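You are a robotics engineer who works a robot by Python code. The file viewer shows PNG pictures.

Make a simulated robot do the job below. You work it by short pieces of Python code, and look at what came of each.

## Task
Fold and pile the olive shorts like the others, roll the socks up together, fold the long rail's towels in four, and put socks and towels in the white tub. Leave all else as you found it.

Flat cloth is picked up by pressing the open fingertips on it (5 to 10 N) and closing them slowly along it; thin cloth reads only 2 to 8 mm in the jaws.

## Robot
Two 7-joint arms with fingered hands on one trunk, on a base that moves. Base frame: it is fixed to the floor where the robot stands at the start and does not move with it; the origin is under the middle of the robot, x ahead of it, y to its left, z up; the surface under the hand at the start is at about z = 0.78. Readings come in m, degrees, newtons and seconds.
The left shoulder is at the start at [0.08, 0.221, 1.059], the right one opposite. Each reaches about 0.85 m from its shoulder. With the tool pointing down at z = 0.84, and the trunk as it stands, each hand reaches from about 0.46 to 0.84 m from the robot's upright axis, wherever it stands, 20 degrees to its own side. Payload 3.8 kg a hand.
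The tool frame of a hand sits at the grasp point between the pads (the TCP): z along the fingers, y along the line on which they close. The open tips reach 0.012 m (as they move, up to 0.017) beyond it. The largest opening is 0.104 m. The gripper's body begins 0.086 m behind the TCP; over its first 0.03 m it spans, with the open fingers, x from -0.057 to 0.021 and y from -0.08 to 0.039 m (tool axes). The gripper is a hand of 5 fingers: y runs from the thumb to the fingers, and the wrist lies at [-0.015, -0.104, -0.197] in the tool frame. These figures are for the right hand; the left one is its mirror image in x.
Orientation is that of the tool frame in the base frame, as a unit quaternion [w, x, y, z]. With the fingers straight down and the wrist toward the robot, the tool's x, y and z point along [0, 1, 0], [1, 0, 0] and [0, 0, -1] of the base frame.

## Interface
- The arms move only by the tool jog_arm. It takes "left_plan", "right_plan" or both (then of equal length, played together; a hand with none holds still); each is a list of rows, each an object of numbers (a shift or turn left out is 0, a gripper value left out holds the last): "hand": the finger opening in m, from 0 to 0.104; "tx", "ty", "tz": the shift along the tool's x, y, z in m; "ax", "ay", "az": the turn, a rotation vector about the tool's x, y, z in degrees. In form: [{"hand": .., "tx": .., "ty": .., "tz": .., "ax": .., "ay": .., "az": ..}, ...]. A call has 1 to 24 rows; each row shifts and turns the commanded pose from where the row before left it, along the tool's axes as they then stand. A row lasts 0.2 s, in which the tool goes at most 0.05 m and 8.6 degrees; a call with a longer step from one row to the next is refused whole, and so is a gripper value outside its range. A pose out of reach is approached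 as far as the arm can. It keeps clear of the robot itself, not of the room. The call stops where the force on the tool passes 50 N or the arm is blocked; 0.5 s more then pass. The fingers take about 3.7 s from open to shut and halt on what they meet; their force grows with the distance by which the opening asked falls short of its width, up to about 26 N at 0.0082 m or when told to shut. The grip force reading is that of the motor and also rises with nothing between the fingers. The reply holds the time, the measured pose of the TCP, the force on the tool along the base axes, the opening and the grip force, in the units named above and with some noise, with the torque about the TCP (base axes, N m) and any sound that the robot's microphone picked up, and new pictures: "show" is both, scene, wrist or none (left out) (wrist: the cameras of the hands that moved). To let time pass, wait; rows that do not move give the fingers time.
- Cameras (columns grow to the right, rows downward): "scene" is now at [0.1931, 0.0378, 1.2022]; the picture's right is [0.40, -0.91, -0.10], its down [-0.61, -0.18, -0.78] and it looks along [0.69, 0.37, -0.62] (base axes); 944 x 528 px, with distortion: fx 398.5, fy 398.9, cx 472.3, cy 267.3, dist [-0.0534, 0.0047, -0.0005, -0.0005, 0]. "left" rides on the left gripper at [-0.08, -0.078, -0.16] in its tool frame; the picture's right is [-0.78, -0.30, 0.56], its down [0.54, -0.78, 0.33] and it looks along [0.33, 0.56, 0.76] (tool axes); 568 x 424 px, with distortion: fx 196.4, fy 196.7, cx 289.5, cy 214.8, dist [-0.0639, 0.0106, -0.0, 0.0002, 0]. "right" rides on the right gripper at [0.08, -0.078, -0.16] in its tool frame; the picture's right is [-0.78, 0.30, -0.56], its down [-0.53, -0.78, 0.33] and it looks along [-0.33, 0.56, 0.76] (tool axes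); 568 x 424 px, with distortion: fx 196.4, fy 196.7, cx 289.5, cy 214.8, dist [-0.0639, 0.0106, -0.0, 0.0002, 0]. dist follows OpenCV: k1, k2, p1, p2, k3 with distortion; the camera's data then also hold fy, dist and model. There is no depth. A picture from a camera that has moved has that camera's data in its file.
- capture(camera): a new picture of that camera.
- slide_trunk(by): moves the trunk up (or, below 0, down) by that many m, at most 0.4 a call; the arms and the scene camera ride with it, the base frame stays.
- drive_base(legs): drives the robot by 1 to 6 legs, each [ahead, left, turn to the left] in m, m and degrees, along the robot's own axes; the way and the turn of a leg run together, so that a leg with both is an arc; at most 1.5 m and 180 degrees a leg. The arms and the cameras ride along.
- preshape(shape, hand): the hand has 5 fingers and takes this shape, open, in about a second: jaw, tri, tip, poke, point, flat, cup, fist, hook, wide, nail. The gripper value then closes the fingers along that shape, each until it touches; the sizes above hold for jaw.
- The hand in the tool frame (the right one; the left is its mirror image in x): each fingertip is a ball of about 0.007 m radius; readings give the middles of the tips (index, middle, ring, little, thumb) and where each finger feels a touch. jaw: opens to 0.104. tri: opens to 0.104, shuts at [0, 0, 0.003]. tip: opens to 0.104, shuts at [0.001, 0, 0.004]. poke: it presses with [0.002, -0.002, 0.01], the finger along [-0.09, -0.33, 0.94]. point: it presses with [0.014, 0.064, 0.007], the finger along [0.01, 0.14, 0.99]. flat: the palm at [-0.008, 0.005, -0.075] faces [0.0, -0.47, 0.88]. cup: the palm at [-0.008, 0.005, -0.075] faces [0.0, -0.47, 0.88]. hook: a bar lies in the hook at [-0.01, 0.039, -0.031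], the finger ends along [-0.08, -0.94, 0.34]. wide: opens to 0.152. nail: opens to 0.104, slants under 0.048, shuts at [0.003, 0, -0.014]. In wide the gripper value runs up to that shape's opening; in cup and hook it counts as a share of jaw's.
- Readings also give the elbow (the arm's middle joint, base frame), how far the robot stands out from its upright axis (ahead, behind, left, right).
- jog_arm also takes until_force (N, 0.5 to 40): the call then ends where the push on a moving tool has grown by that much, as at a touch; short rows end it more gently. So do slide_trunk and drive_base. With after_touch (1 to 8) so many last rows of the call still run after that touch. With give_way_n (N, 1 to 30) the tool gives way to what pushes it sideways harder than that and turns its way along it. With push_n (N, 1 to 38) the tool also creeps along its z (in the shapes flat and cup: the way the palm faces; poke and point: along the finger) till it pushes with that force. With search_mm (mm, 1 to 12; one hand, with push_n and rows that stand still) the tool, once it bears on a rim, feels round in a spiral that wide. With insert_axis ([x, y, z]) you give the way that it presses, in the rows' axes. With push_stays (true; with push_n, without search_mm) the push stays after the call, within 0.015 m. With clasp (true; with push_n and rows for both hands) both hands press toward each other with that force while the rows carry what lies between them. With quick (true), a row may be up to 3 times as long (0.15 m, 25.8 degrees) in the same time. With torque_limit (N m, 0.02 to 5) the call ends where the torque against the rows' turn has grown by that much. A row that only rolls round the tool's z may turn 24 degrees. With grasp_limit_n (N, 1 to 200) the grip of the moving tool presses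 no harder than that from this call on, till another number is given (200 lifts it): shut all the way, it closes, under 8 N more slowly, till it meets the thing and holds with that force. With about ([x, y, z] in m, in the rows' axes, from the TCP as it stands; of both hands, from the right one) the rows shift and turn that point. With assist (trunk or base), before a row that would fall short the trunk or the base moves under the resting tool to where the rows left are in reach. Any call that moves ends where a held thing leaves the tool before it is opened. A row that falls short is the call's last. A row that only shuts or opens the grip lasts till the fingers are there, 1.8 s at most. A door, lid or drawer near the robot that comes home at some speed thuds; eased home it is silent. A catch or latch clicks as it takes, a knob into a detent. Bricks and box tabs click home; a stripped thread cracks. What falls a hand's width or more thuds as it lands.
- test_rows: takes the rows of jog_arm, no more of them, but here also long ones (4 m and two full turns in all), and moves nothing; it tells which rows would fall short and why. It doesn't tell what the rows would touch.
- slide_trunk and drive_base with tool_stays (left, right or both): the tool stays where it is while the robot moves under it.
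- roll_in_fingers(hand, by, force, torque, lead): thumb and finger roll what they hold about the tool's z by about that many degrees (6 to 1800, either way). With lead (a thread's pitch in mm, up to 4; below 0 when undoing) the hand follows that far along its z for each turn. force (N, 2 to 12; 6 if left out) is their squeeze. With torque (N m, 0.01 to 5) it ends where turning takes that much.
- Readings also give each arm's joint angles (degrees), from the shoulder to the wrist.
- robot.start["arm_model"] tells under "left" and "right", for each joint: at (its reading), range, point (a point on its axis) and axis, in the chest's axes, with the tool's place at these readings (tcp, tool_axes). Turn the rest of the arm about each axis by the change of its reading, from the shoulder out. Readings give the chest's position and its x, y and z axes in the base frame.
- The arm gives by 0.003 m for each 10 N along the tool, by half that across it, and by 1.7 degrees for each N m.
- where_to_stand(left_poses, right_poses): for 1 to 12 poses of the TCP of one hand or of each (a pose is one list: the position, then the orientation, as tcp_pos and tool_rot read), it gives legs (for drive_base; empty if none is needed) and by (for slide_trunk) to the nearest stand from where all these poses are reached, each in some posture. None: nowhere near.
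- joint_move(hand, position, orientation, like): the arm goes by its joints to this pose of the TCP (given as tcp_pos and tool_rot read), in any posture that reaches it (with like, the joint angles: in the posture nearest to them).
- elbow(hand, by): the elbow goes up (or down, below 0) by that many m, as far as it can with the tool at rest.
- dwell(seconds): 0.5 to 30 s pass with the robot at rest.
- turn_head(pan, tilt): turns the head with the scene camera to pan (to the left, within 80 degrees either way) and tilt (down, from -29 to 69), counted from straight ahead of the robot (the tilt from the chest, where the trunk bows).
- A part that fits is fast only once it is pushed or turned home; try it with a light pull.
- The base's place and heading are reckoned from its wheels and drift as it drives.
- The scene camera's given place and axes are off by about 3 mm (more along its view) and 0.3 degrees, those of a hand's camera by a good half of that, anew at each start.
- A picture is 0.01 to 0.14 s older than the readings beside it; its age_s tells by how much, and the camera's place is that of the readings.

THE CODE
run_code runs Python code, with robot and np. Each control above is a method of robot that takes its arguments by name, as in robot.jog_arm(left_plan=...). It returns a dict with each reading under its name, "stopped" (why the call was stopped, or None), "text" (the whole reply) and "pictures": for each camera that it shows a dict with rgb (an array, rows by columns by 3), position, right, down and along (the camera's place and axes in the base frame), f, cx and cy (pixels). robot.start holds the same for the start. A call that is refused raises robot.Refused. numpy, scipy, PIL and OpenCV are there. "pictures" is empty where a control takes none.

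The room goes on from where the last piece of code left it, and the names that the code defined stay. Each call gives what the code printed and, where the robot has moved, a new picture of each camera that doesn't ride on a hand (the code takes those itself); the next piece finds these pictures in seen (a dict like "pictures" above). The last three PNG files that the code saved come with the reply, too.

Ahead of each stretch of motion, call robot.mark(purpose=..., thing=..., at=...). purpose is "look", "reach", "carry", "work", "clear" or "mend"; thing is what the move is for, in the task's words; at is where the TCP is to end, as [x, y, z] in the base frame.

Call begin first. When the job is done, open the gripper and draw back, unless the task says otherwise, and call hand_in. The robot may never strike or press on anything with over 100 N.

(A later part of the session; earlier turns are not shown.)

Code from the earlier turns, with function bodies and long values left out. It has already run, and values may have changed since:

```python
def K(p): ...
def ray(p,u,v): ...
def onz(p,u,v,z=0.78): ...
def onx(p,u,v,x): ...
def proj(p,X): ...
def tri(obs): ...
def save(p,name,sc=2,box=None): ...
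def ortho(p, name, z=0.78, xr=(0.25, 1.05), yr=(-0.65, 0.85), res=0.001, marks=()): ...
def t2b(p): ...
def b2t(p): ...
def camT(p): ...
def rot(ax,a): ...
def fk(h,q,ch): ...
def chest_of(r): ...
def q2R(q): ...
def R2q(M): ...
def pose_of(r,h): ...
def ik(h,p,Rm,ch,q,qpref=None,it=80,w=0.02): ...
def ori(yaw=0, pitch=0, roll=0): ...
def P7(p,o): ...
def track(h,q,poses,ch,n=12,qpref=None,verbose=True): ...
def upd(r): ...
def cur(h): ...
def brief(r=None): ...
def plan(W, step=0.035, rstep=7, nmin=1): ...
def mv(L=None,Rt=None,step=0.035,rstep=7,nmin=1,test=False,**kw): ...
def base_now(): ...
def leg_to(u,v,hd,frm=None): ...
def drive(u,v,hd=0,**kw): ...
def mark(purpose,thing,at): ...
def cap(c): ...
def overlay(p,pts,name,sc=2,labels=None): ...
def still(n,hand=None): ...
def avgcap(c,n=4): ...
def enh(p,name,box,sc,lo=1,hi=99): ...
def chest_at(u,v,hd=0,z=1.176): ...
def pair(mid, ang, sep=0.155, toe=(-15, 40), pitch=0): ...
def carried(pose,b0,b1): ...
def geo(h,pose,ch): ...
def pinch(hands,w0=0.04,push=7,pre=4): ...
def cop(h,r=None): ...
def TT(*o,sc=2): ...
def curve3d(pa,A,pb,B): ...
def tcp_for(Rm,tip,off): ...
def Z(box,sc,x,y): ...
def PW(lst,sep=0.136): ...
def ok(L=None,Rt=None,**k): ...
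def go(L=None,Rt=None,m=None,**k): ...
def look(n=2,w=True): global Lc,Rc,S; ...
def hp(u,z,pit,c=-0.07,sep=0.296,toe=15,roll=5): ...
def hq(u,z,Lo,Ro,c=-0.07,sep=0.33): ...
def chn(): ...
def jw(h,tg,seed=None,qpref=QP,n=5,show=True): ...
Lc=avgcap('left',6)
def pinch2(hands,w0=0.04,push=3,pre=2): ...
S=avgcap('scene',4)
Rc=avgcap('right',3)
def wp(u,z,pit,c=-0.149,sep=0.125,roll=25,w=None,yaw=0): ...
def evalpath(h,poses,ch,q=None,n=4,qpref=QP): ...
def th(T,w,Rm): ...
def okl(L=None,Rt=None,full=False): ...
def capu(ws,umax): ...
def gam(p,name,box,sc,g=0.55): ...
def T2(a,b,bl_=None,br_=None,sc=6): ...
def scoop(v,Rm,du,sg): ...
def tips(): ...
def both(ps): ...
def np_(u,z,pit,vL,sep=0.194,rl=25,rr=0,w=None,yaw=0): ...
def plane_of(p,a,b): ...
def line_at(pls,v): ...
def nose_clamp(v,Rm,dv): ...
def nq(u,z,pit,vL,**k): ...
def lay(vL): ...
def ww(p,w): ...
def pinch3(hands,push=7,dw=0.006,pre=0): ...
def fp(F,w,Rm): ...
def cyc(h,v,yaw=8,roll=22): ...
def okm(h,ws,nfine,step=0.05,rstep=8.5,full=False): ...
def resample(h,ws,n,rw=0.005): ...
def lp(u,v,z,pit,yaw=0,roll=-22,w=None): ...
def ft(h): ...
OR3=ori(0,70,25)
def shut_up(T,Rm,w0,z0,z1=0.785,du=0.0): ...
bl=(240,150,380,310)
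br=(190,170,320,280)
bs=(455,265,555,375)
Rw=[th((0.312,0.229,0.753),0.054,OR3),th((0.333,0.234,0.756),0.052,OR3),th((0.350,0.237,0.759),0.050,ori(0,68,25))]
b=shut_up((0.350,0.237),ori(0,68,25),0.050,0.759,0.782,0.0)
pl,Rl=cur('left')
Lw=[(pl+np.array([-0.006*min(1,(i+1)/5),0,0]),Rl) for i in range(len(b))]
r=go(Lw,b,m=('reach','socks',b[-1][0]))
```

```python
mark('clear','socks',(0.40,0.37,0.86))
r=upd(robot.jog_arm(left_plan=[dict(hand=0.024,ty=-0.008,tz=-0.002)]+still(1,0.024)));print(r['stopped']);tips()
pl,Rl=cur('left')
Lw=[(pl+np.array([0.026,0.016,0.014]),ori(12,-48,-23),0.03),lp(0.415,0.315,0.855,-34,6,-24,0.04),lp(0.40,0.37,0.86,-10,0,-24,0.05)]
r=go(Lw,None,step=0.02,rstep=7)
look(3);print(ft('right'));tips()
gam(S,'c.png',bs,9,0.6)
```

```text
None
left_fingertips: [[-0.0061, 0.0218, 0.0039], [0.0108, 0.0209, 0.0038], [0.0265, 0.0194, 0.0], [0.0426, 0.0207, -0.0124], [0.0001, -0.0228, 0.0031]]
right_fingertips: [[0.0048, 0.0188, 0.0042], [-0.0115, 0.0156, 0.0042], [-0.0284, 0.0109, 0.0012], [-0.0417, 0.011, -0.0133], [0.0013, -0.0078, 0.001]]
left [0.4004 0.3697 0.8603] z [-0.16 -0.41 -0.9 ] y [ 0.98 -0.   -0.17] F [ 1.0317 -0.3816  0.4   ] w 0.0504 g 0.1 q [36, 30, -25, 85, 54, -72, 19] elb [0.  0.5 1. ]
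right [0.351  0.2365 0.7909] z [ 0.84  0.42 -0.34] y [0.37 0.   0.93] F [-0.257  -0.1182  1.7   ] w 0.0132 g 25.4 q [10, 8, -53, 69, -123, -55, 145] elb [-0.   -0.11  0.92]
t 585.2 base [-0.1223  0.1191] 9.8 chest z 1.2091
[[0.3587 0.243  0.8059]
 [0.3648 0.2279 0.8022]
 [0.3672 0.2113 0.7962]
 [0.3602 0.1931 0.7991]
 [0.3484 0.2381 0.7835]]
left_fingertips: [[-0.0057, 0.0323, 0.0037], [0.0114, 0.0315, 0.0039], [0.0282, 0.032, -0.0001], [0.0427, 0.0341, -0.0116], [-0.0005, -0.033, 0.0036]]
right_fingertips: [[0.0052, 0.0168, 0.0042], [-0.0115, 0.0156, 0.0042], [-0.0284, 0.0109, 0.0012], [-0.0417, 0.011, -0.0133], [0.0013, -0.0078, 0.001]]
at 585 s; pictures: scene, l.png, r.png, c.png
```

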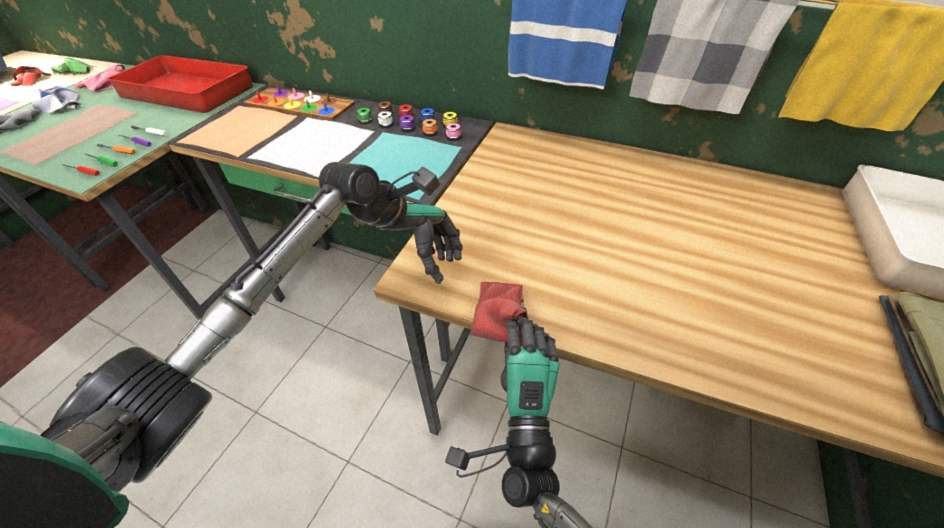

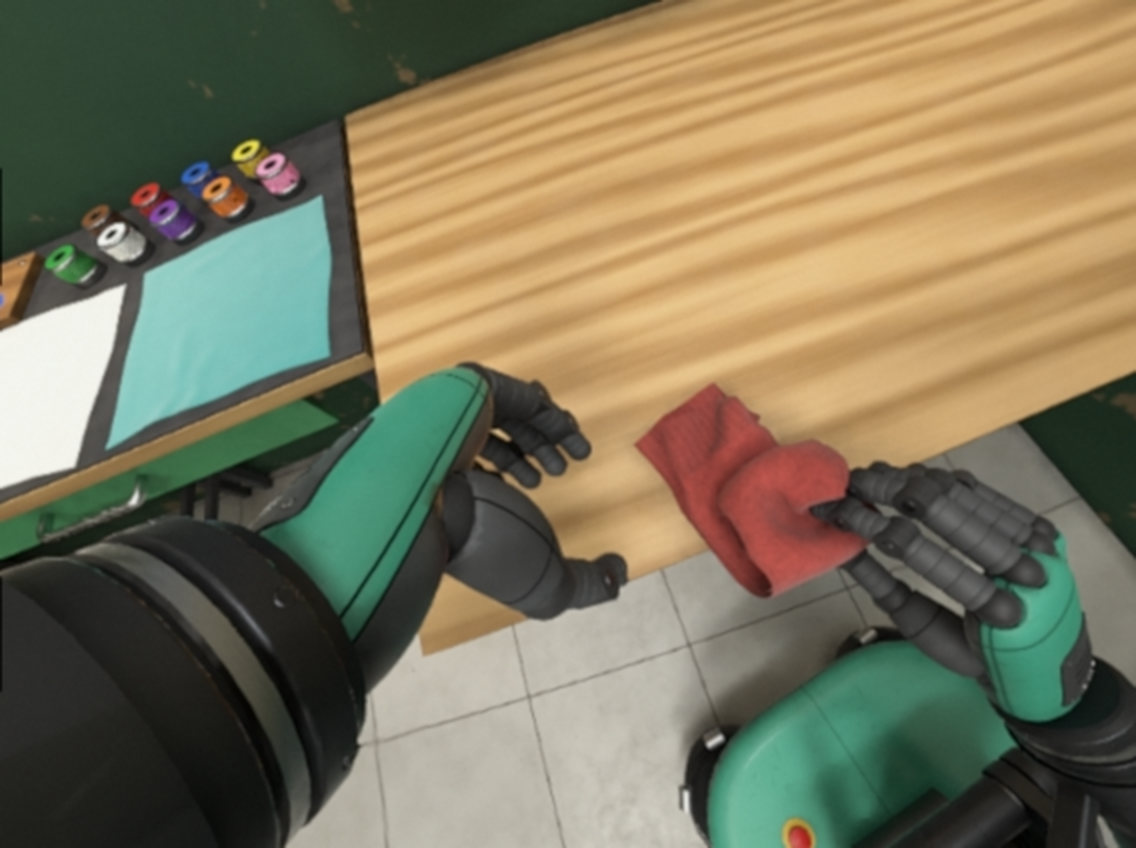

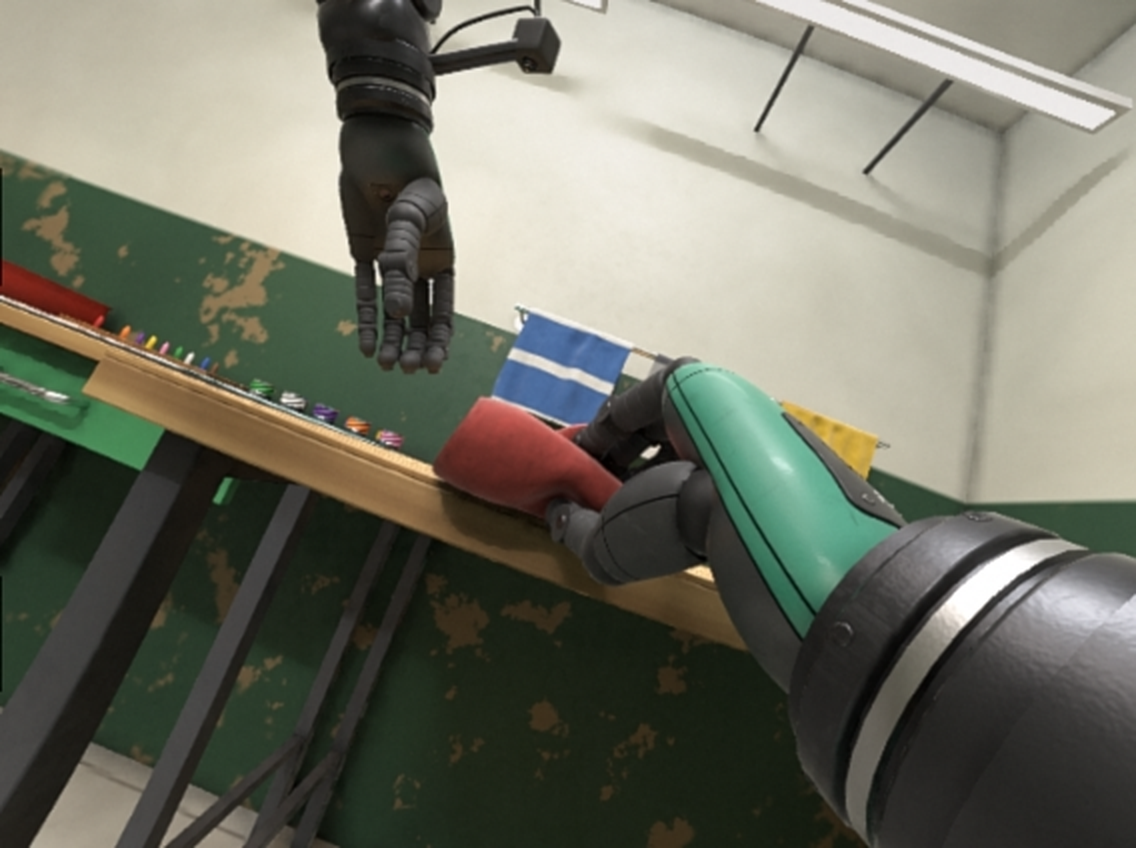

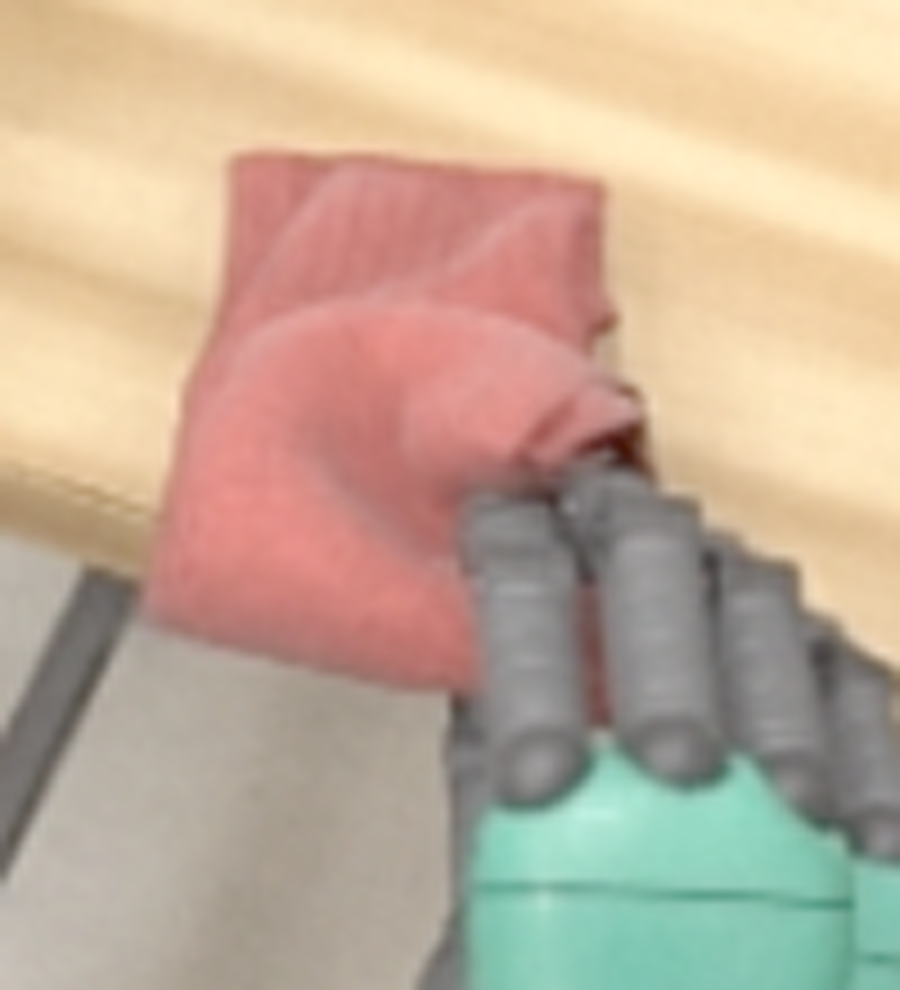

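```python
ortho(Lc,'o.png',0.783,(0.30,0.52),(0.16,0.38),0.00025);gam(Lc,'a.png',(300,180,460,310),7,0.6)
TT((Lc,637,443),(S,)+Z(bs,9,232,160));TT((Lc,714,384),(S,)+Z(bs,9,603,185));TT((Lc,766,596),(S,)+Z(bs,9,148,610),(Rc,434,467));TT((Lc,812,440),(S,)+Z(bs,9,620,385))
```

```text
[0.4445 0.3262 0.7858] [[-0.6, 1.5], [1.1, -0.6]]
   [0.4676 0.2545 0.7827] [[-0.2, 1.0], [0.6, -0.6]]
   [0.3287 0.297  0.7873] [[-6.0, 0.2], [1.7, 3.0], [4.6, -4.1]]
   [0.3967 0.2311 0.8134] [[-0.6, 1.8], [1.1, -0.9]]
at 585 s; pictures: o.png, a.png
```

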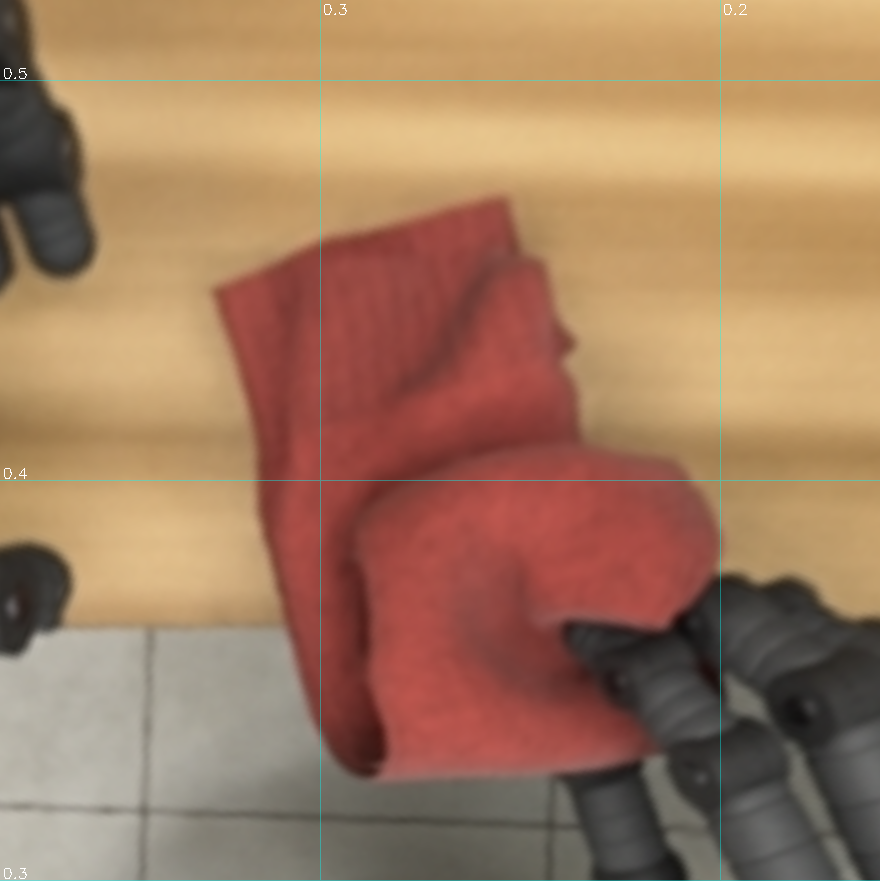

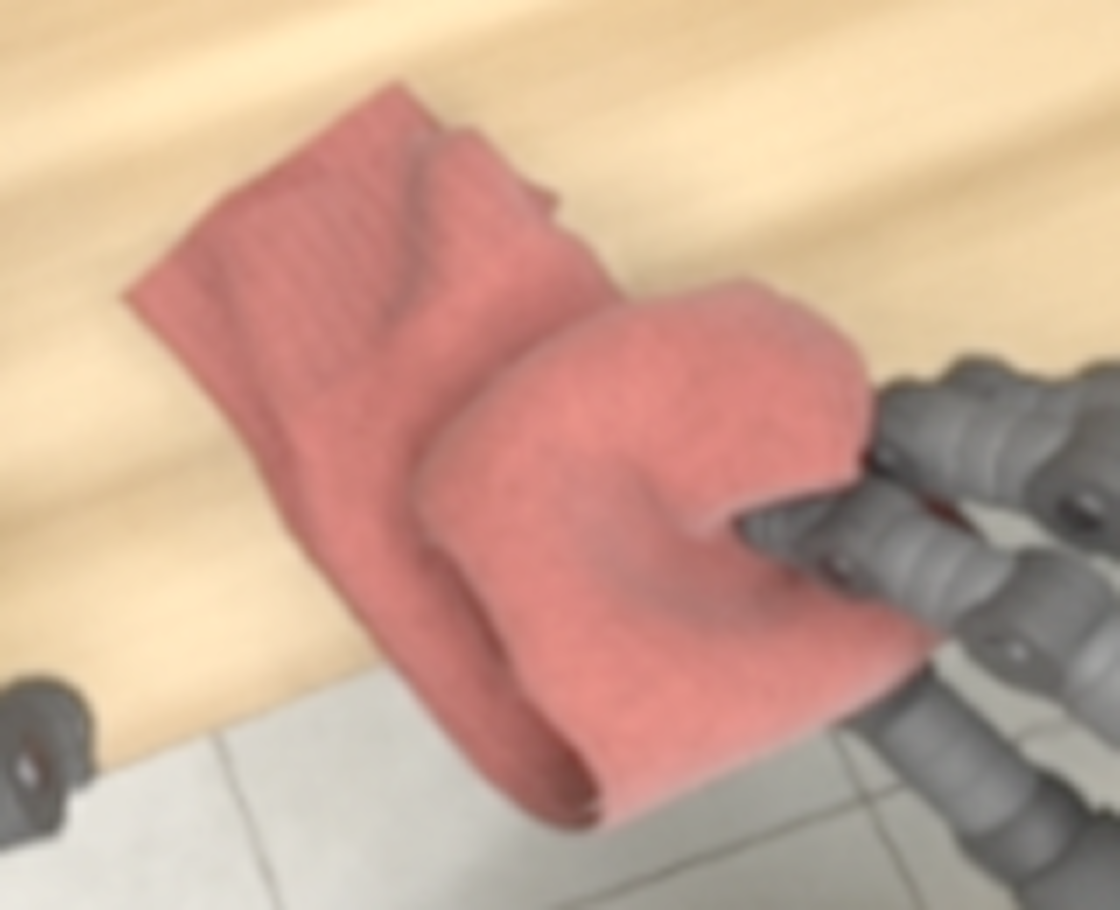

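```python
Rw=[lp(0.340,0.236,0.808,48,2,24),lp(0.355,0.240,0.826,14,6,23),lp(0.385,0.250,0.829,-22,10,23),lp(0.413,0.259,0.823,-45,12,23),lp(0.430,0.264,0.813,-54,12,23)]
pl,Rl=cur('left')
Lw=[lp(0.39,0.375,0.86,-4,0,-24),lp(0.375,0.375,0.858,4,0,-25),lp(0.36,0.365,0.856,12,0,-26),lp(0.355,0.35,0.854,18,0,-27),lp(0.355,0.335,0.852,22,0,-28)]
Lw=[w+(o,) for w,o in zip(Lw,(0.04,0.02,0.0,0.0,0.0))]
o=plan({'left':Lw,'right':Rw},0.014,6.5);print(len(o['left']))
print(ok(Lw,Rw,step=0.014,rstep=6.5));print(ok(Lw,Rw,step=0.05,rstep=8.5))
```

```text
22
right hand would fall short: row 21, 22 (row 21: the arm is stretched; short by 0.01 m and 4.0 degrees; the last pose is in reach with the trunk moved by -0.2 m; with assist the robot looks for a place from which the rows are in reach)
right hand would fall short: row 17, 18 (row 17: the arm is stretched; short by 0.01 m and 4.0 degrees; the last pose is in reach with the trunk moved by -0.2 m; with assist the robot looks for a place from which the rows are in reach)
at 585 s; pictures: scene
```

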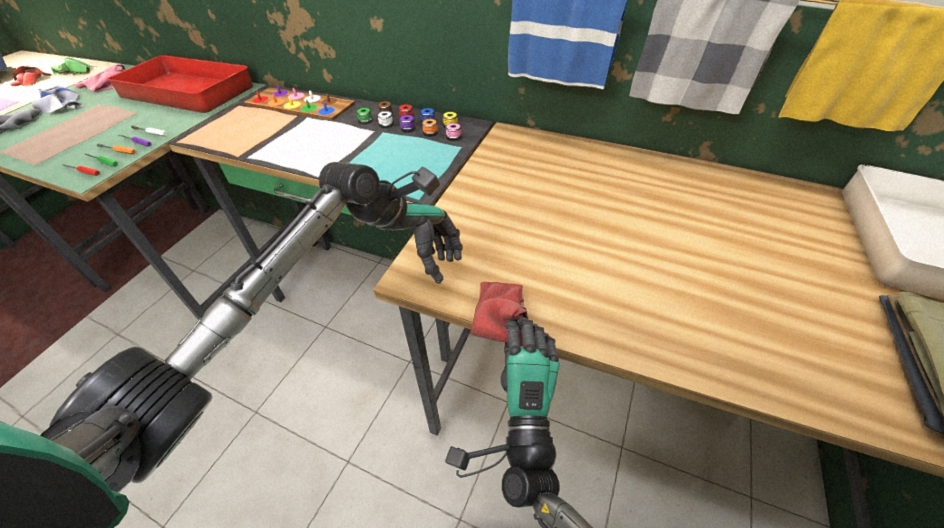

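```python
Rw=[lp(0.338,0.236,0.808,48,2,24),lp(0.350,0.239,0.826,14,6,24),lp(0.378,0.247,0.829,-22,12,26),lp(0.405,0.255,0.823,-44,16,28),lp(0.421,0.259,0.813,-52,18,29)]
r=go(Lw,Rw,m=('work','socks',Rw[-1][0]),step=0.014,rstep=6.5)
if r:
    print(r['stopped']);look(3);tips();print(ft('right'))
    bs=(450,240,570,360);gam(S,'c.png',bs,8,0.6)
```

```text
NOT RUN: right hand would fall short: row 21, 22 (row 21: the arm is stretched; short by 0.007 m and 3.0 degrees; the last pose is in reach with the trunk moved by -0.2 m; with assist the robot looks for a place from which the rows are in reach)
at 585 s; pictures: scene
```

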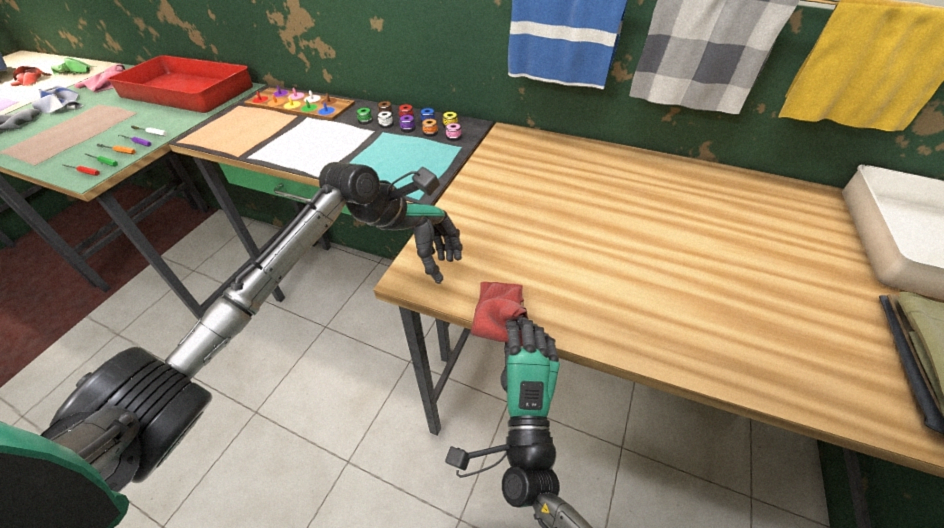

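```python
Rw=[lp(0.342,0.236,0.808,48,2,24),lp(0.358,0.240,0.826,14,6,23),lp(0.388,0.250,0.829,-20,10,23)]
Lw=[lp(0.395,0.375,0.86,-4,0,-24,0.04),lp(0.385,0.375,0.858,4,0,-25,0.02),lp(0.375,0.365,0.856,10,0,-26,0.0)]
r=go(Lw,Rw,m=('work','socks',(0.435,0.265,0.813)),step=0.014,rstep=6.5)
if r:
    print(r['stopped'])
    r=drive(-0.04,0.14,10,tool_stays='both');brief();print(r['stopped'])
    look(3);tips();print(ft('right'))
```

```text
left [0.3757 0.3658 0.8552] z [ 0.15 -0.44 -0.88] y [ 0.98 -0.01  0.17] F [ 0.8197 -0.09    0.1   ] w 0.0 g 2.6 q [16, 35, -17, 101, 54, -49, 12] elb [-0.08  0.51  0.97]
right [0.3882 0.2498 0.8274] z [-0.38  0.33 -0.87] y [ 0.93  0.16 -0.34] F [0.5139 0.2364 0.    ] w 0.0076 g 25.9 q [42, 9, -43, 79, 33, -76, 52] elb [ 0.15 -0.09  0.99]
t 589.1 base [-0.1223  0.1191] 9.8 chest z 1.2089
None
left [0.3773 0.3652 0.8554] z [ 0.15 -0.44 -0.88] y [ 0.98 -0.    0.17] F [ 0.9482 -0.0309  0.    ] w 0.0 g 2.8 q [-2, 41, -11, 119, 49, -47, 20] elb [-0.07  0.54  0.98]
right [0.3898 0.2493 0.8277] z [-0.38  0.33 -0.87] y [ 0.93  0.16 -0.34] F [ 0.361   0.3996 -0.1   ] w 0.0076 g 25.7 q [31, 16, -45, 101, 29, -81, 59] elb [ 0.19 -0.11  0.96]
t 591.8 base [-0.0387  0.1349] 10.0 chest z 1.2089
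None
left_fingertips: [[-0.0058, 0.0024, 0.0049], [0.0111, 0.0023, 0.0035], [0.028, 0.0043, 0.0008], [0.0418, 0.0057, -0.0115], [0.0011, -0.0066, 0.0021]]
right_fingertips: [[0.008, 0.012, 0.0035], [-0.0104, 0.0131, 0.0042], [-0.0275, 0.0088, 0.0013], [-0.042, 0.0094, -0.0127], [0.0006, -0.0099, 0.0035]]
[[0.3993 0.2598 0.8235]
 [0.4006 0.2431 0.8158]
 [0.3982 0.2255 0.8135]
 [0.4045 0.2075 0.8202]
 [0.3793 0.2493 0.8283]]
at 593 s; pictures: scene, s.png, l.png, r.png
```

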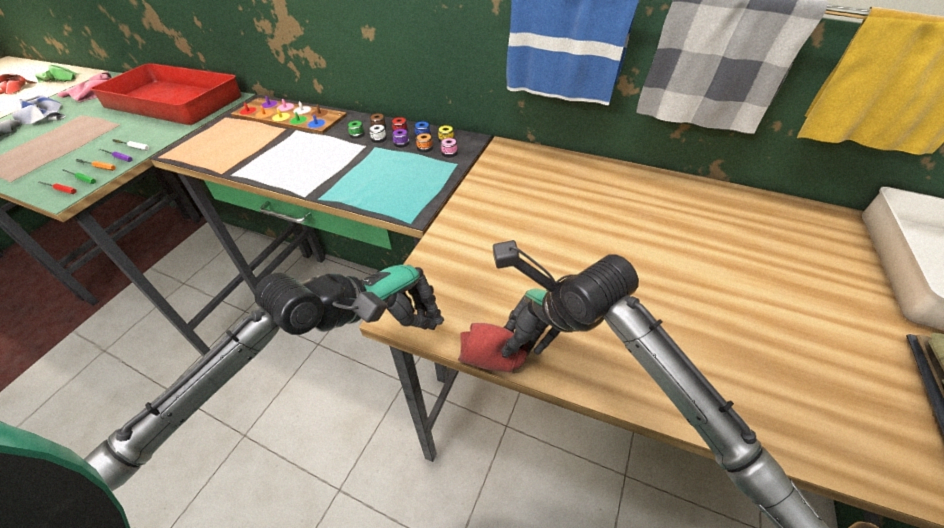

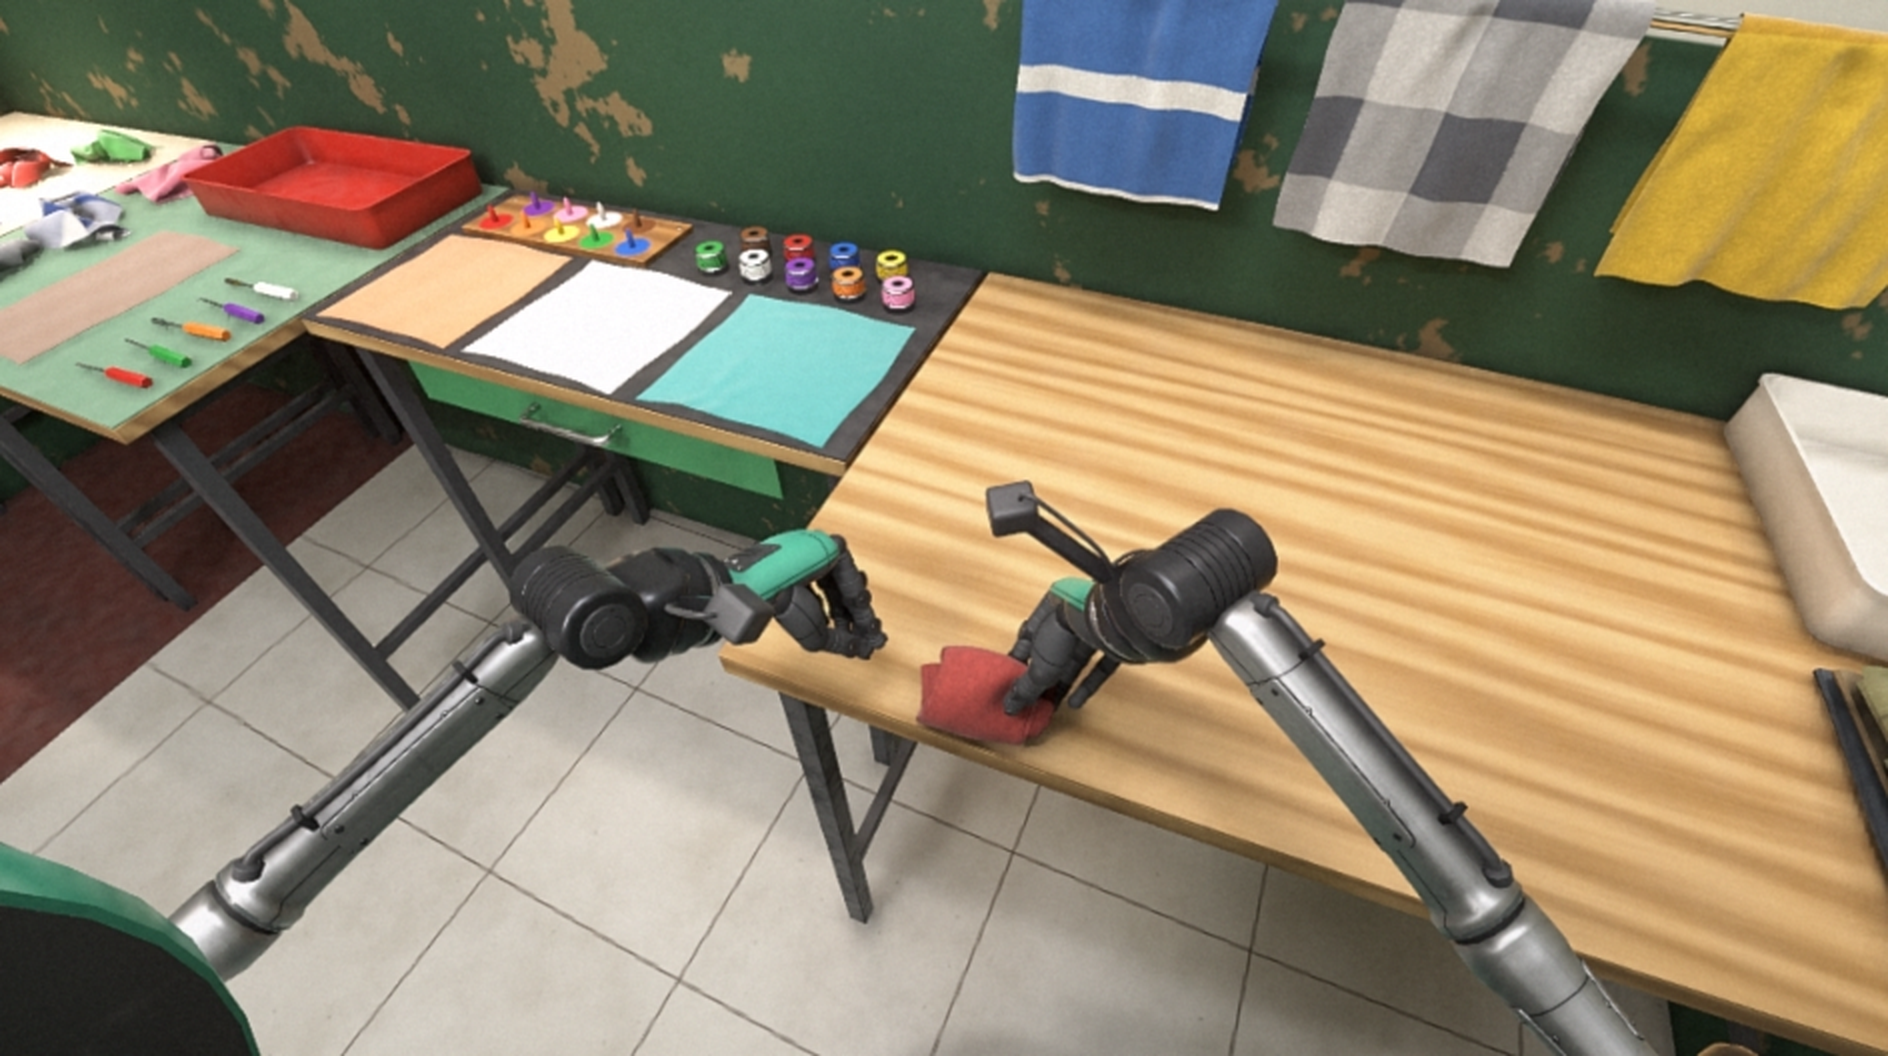

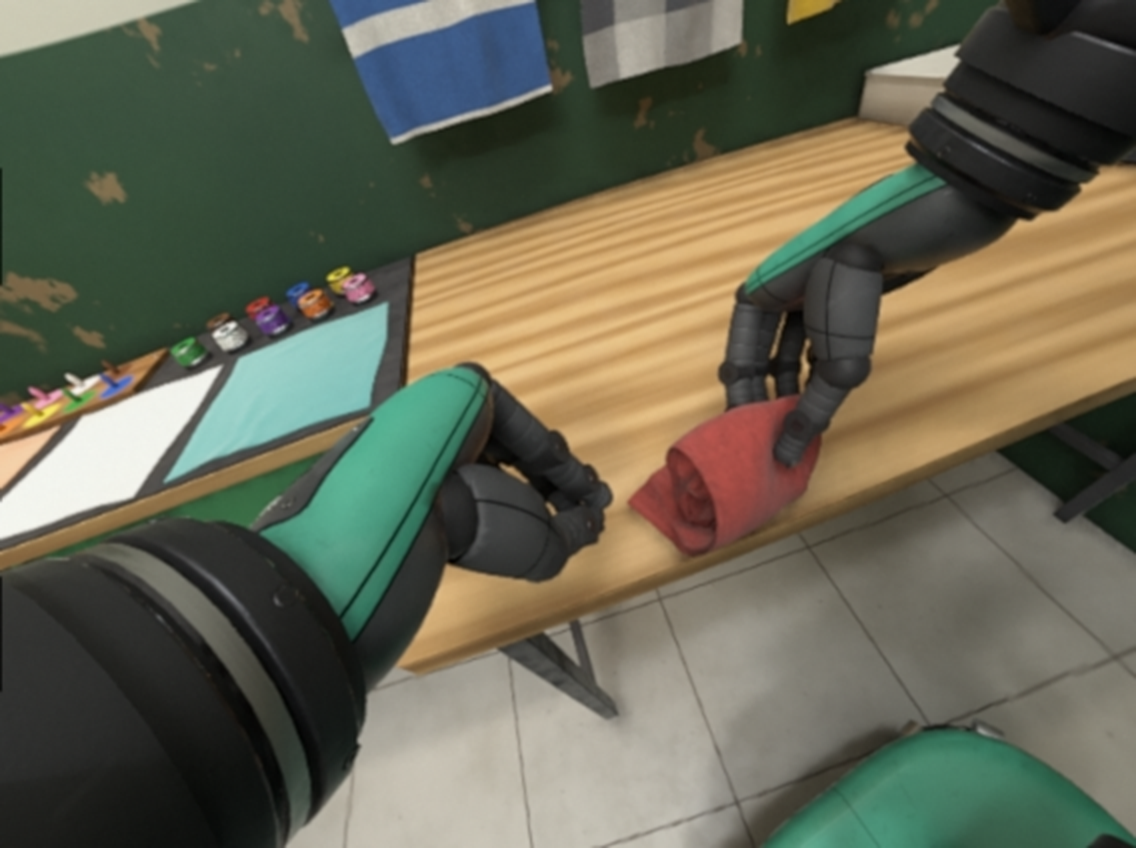

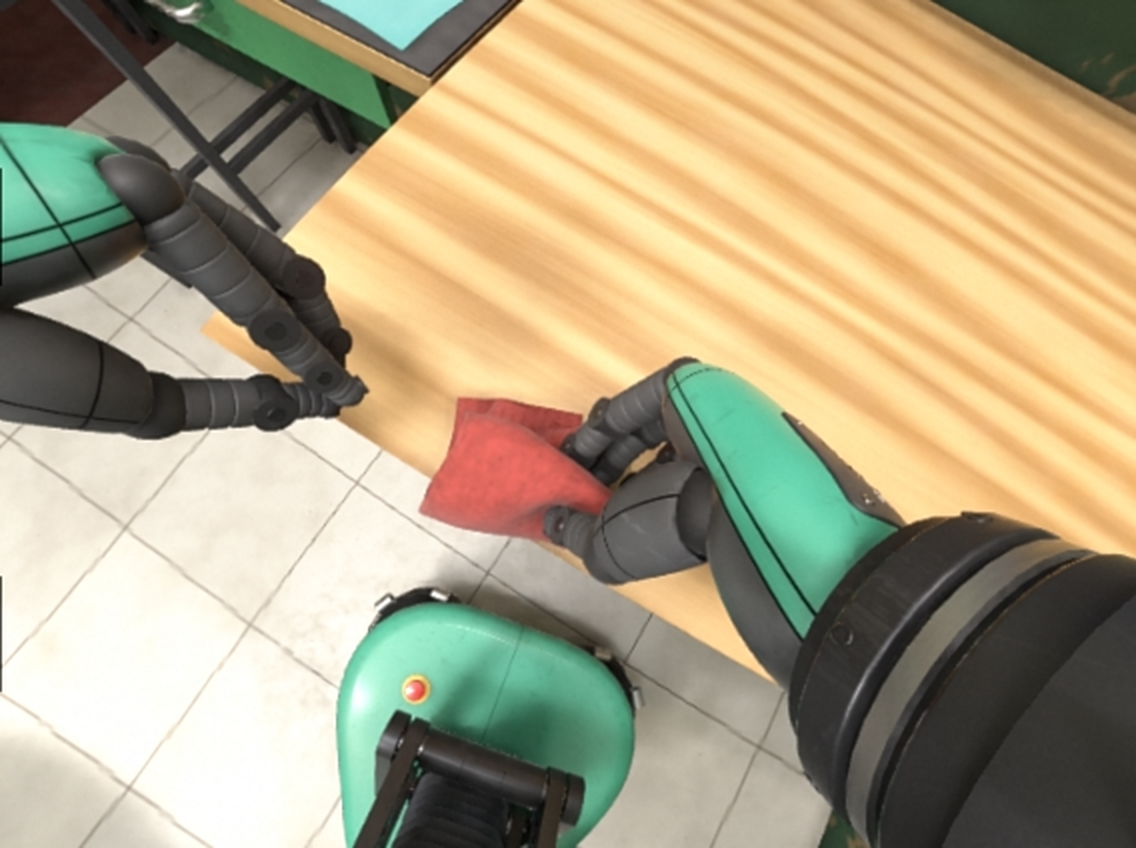

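```python
bl=(300,170,440,295);br=(195,180,325,290);bs=(445,305,560,385)
gam(Lc,'a.png',bl,8,0.6);gam(Rc,'b.png',br,8,0.6);gam(S,'c.png',bs,9,0.6)
TT((Lc,629,502),(Rc,459,398),(S,921,665))
TT((Lc,694,555),(Rc,420,512),(S,919,718))
TT((Lc,672,448),(Rc,465,412),(S,945,648))
```

```text
[0.4093 0.3387 0.7903] [[-0.3, 0.6], [-1.2, -0.4], [1.3, -0.1]]
   [0.3493 0.3163 0.8131] [[4.6, 0.8], [-1.5, -4.9], [-0.2, 0.6]]
   [0.3962 0.3119 0.8476] [[-0.3, 1.0], [-0.7, 0.8], [0.9, -0.9]]
at 593 s; pictures: a.png, b.png, c.png
```

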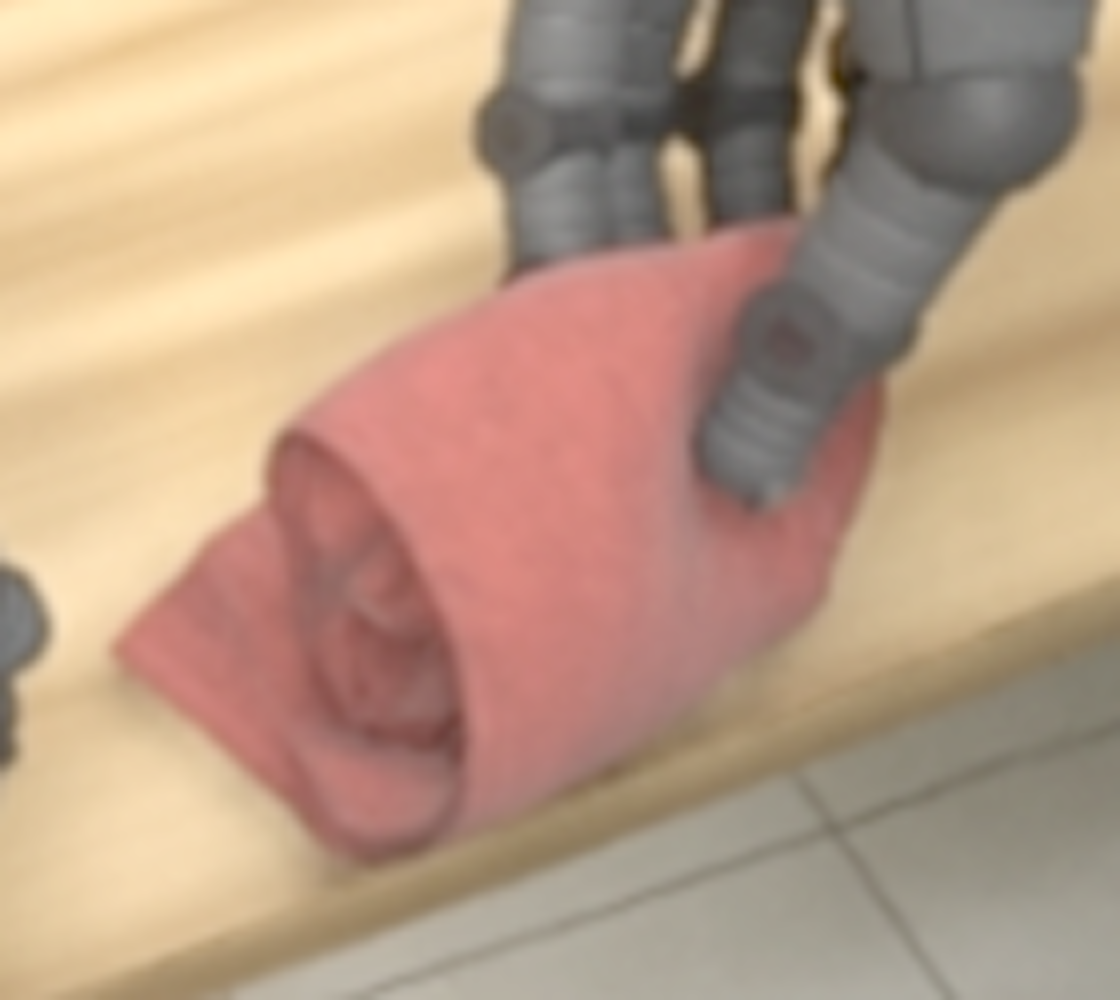

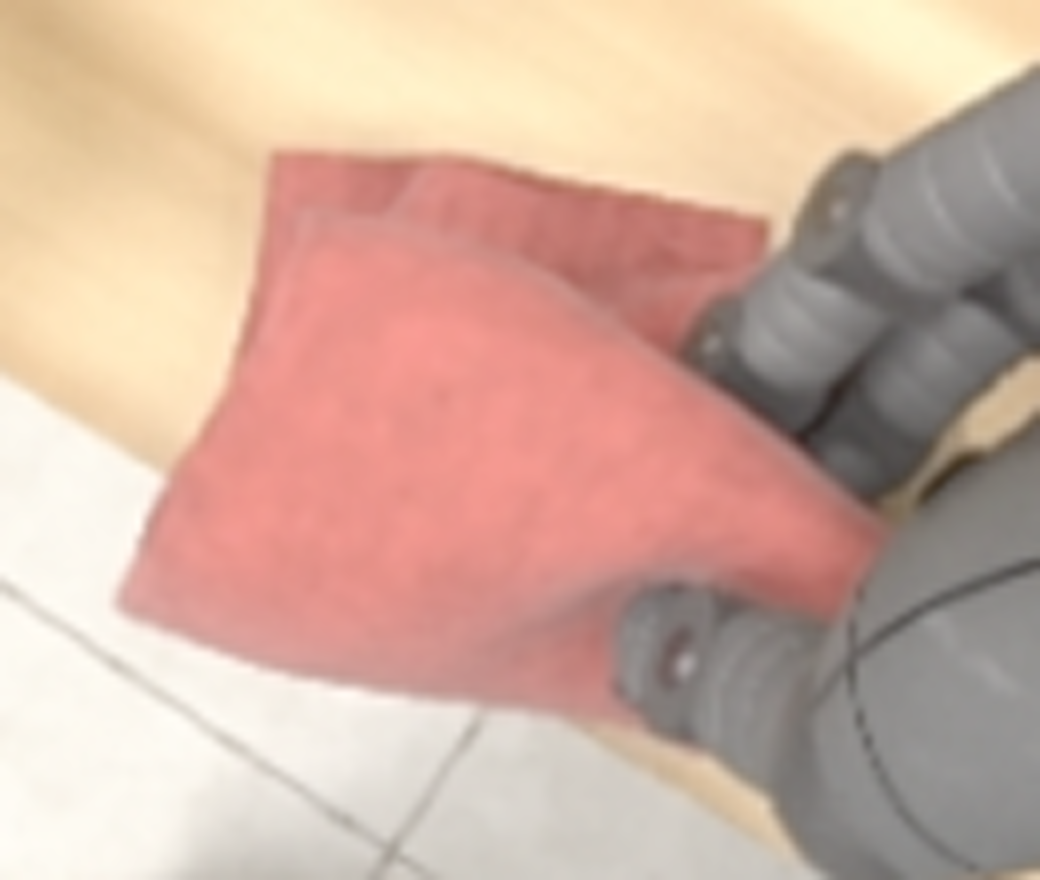

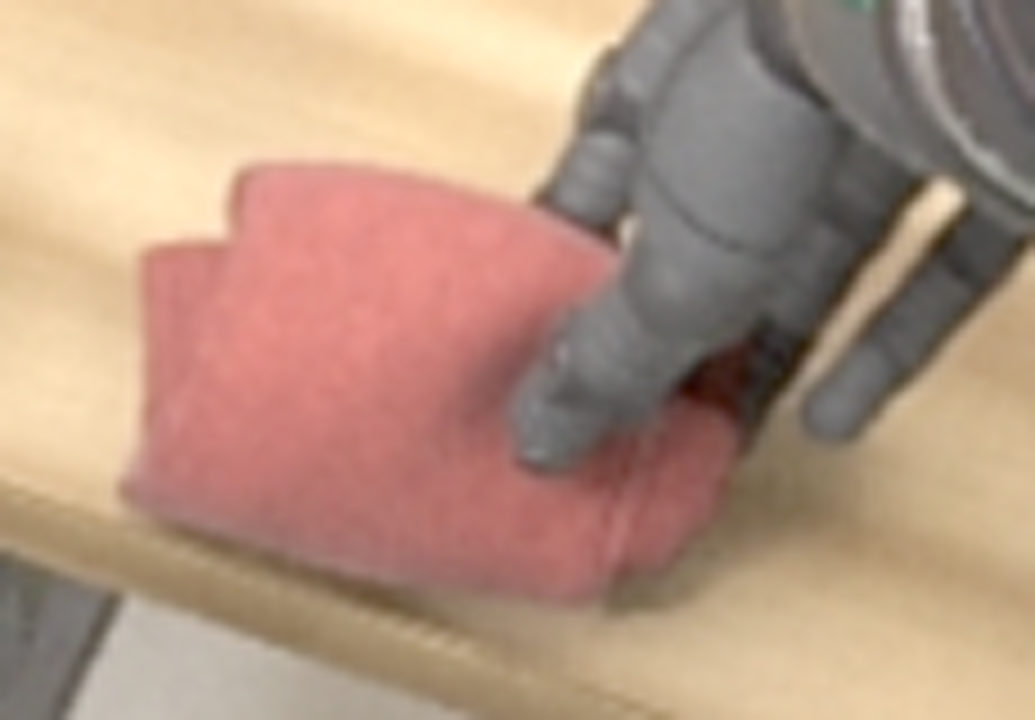

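```python
Rw=[lp(0.404,0.254,0.824,-36,13,23),lp(0.417,0.258,0.815,-48,14,23)]
Lw=[lp(0.382,0.335,0.862,13,6,-22,0.0),lp(0.385,0.305,0.858,15,12,-18,0.0)]
r=go(Lw,Rw,m=('work','socks',Rw[-1][0]),step=0.012,rstep=5)
if r:
    print(r['stopped']);look(3);tips();print(ft('right'));print(ft('left'))
    gam(S,'c.png',(420,280,570,390),7,0.6)
```

```text
left [0.3849 0.3044 0.8577] z [ 0.3  -0.25 -0.92] y [0.95 0.2  0.26] F [ 0.4895  0.4587 -0.2   ] w 0.0 g 20.3 q [-5, 20, -20, 127, 2, -56, 38] elb [-0.08  0.45  0.93]
right [0.4166 0.2579 0.8156] z [-0.76  0.22 -0.62] y [ 0.65  0.16 -0.74] F [0.1979 0.2467 2.3   ] w 0.0067 g 25.8 q [49, 4, -43, 61, 51, -92, 47] elb [ 0.25 -0.04  1.01]
t 594.4 base [-0.0387  0.1349] 10.0 chest z 1.2086
None
left_fingertips: [[-0.0077, 0.0023, 0.004], [0.0111, 0.0023, 0.0035], [0.0283, 0.0038, 0.0002], [0.043, 0.006, -0.0117], [0.0011, -0.0066, 0.0021]]
right_fingertips: [[0.0055, 0.0107, 0.0025], [-0.0118, 0.0118, 0.0042], [-0.0275, 0.0088, 0.0013], [-0.042, 0.0094, -0.0127], [-0.0007, -0.0114, 0.0029]]
[[0.422  0.2655 0.8076]
 [0.4204 0.2494 0.8011]
 [0.4198 0.2331 0.801 ]
 [0.4299 0.2163 0.8053]
 [0.407  0.2559 0.8221]]
[[0.3892 0.2965 0.8569]
 [0.3868 0.3145 0.8518]
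 [0.3851 0.3319 0.8501]
 [0.3818 0.3492 0.8572]
 [0.3792 0.3035 0.8538]]
at 596 s; pictures: scene, l.png, r.png, c.png
```

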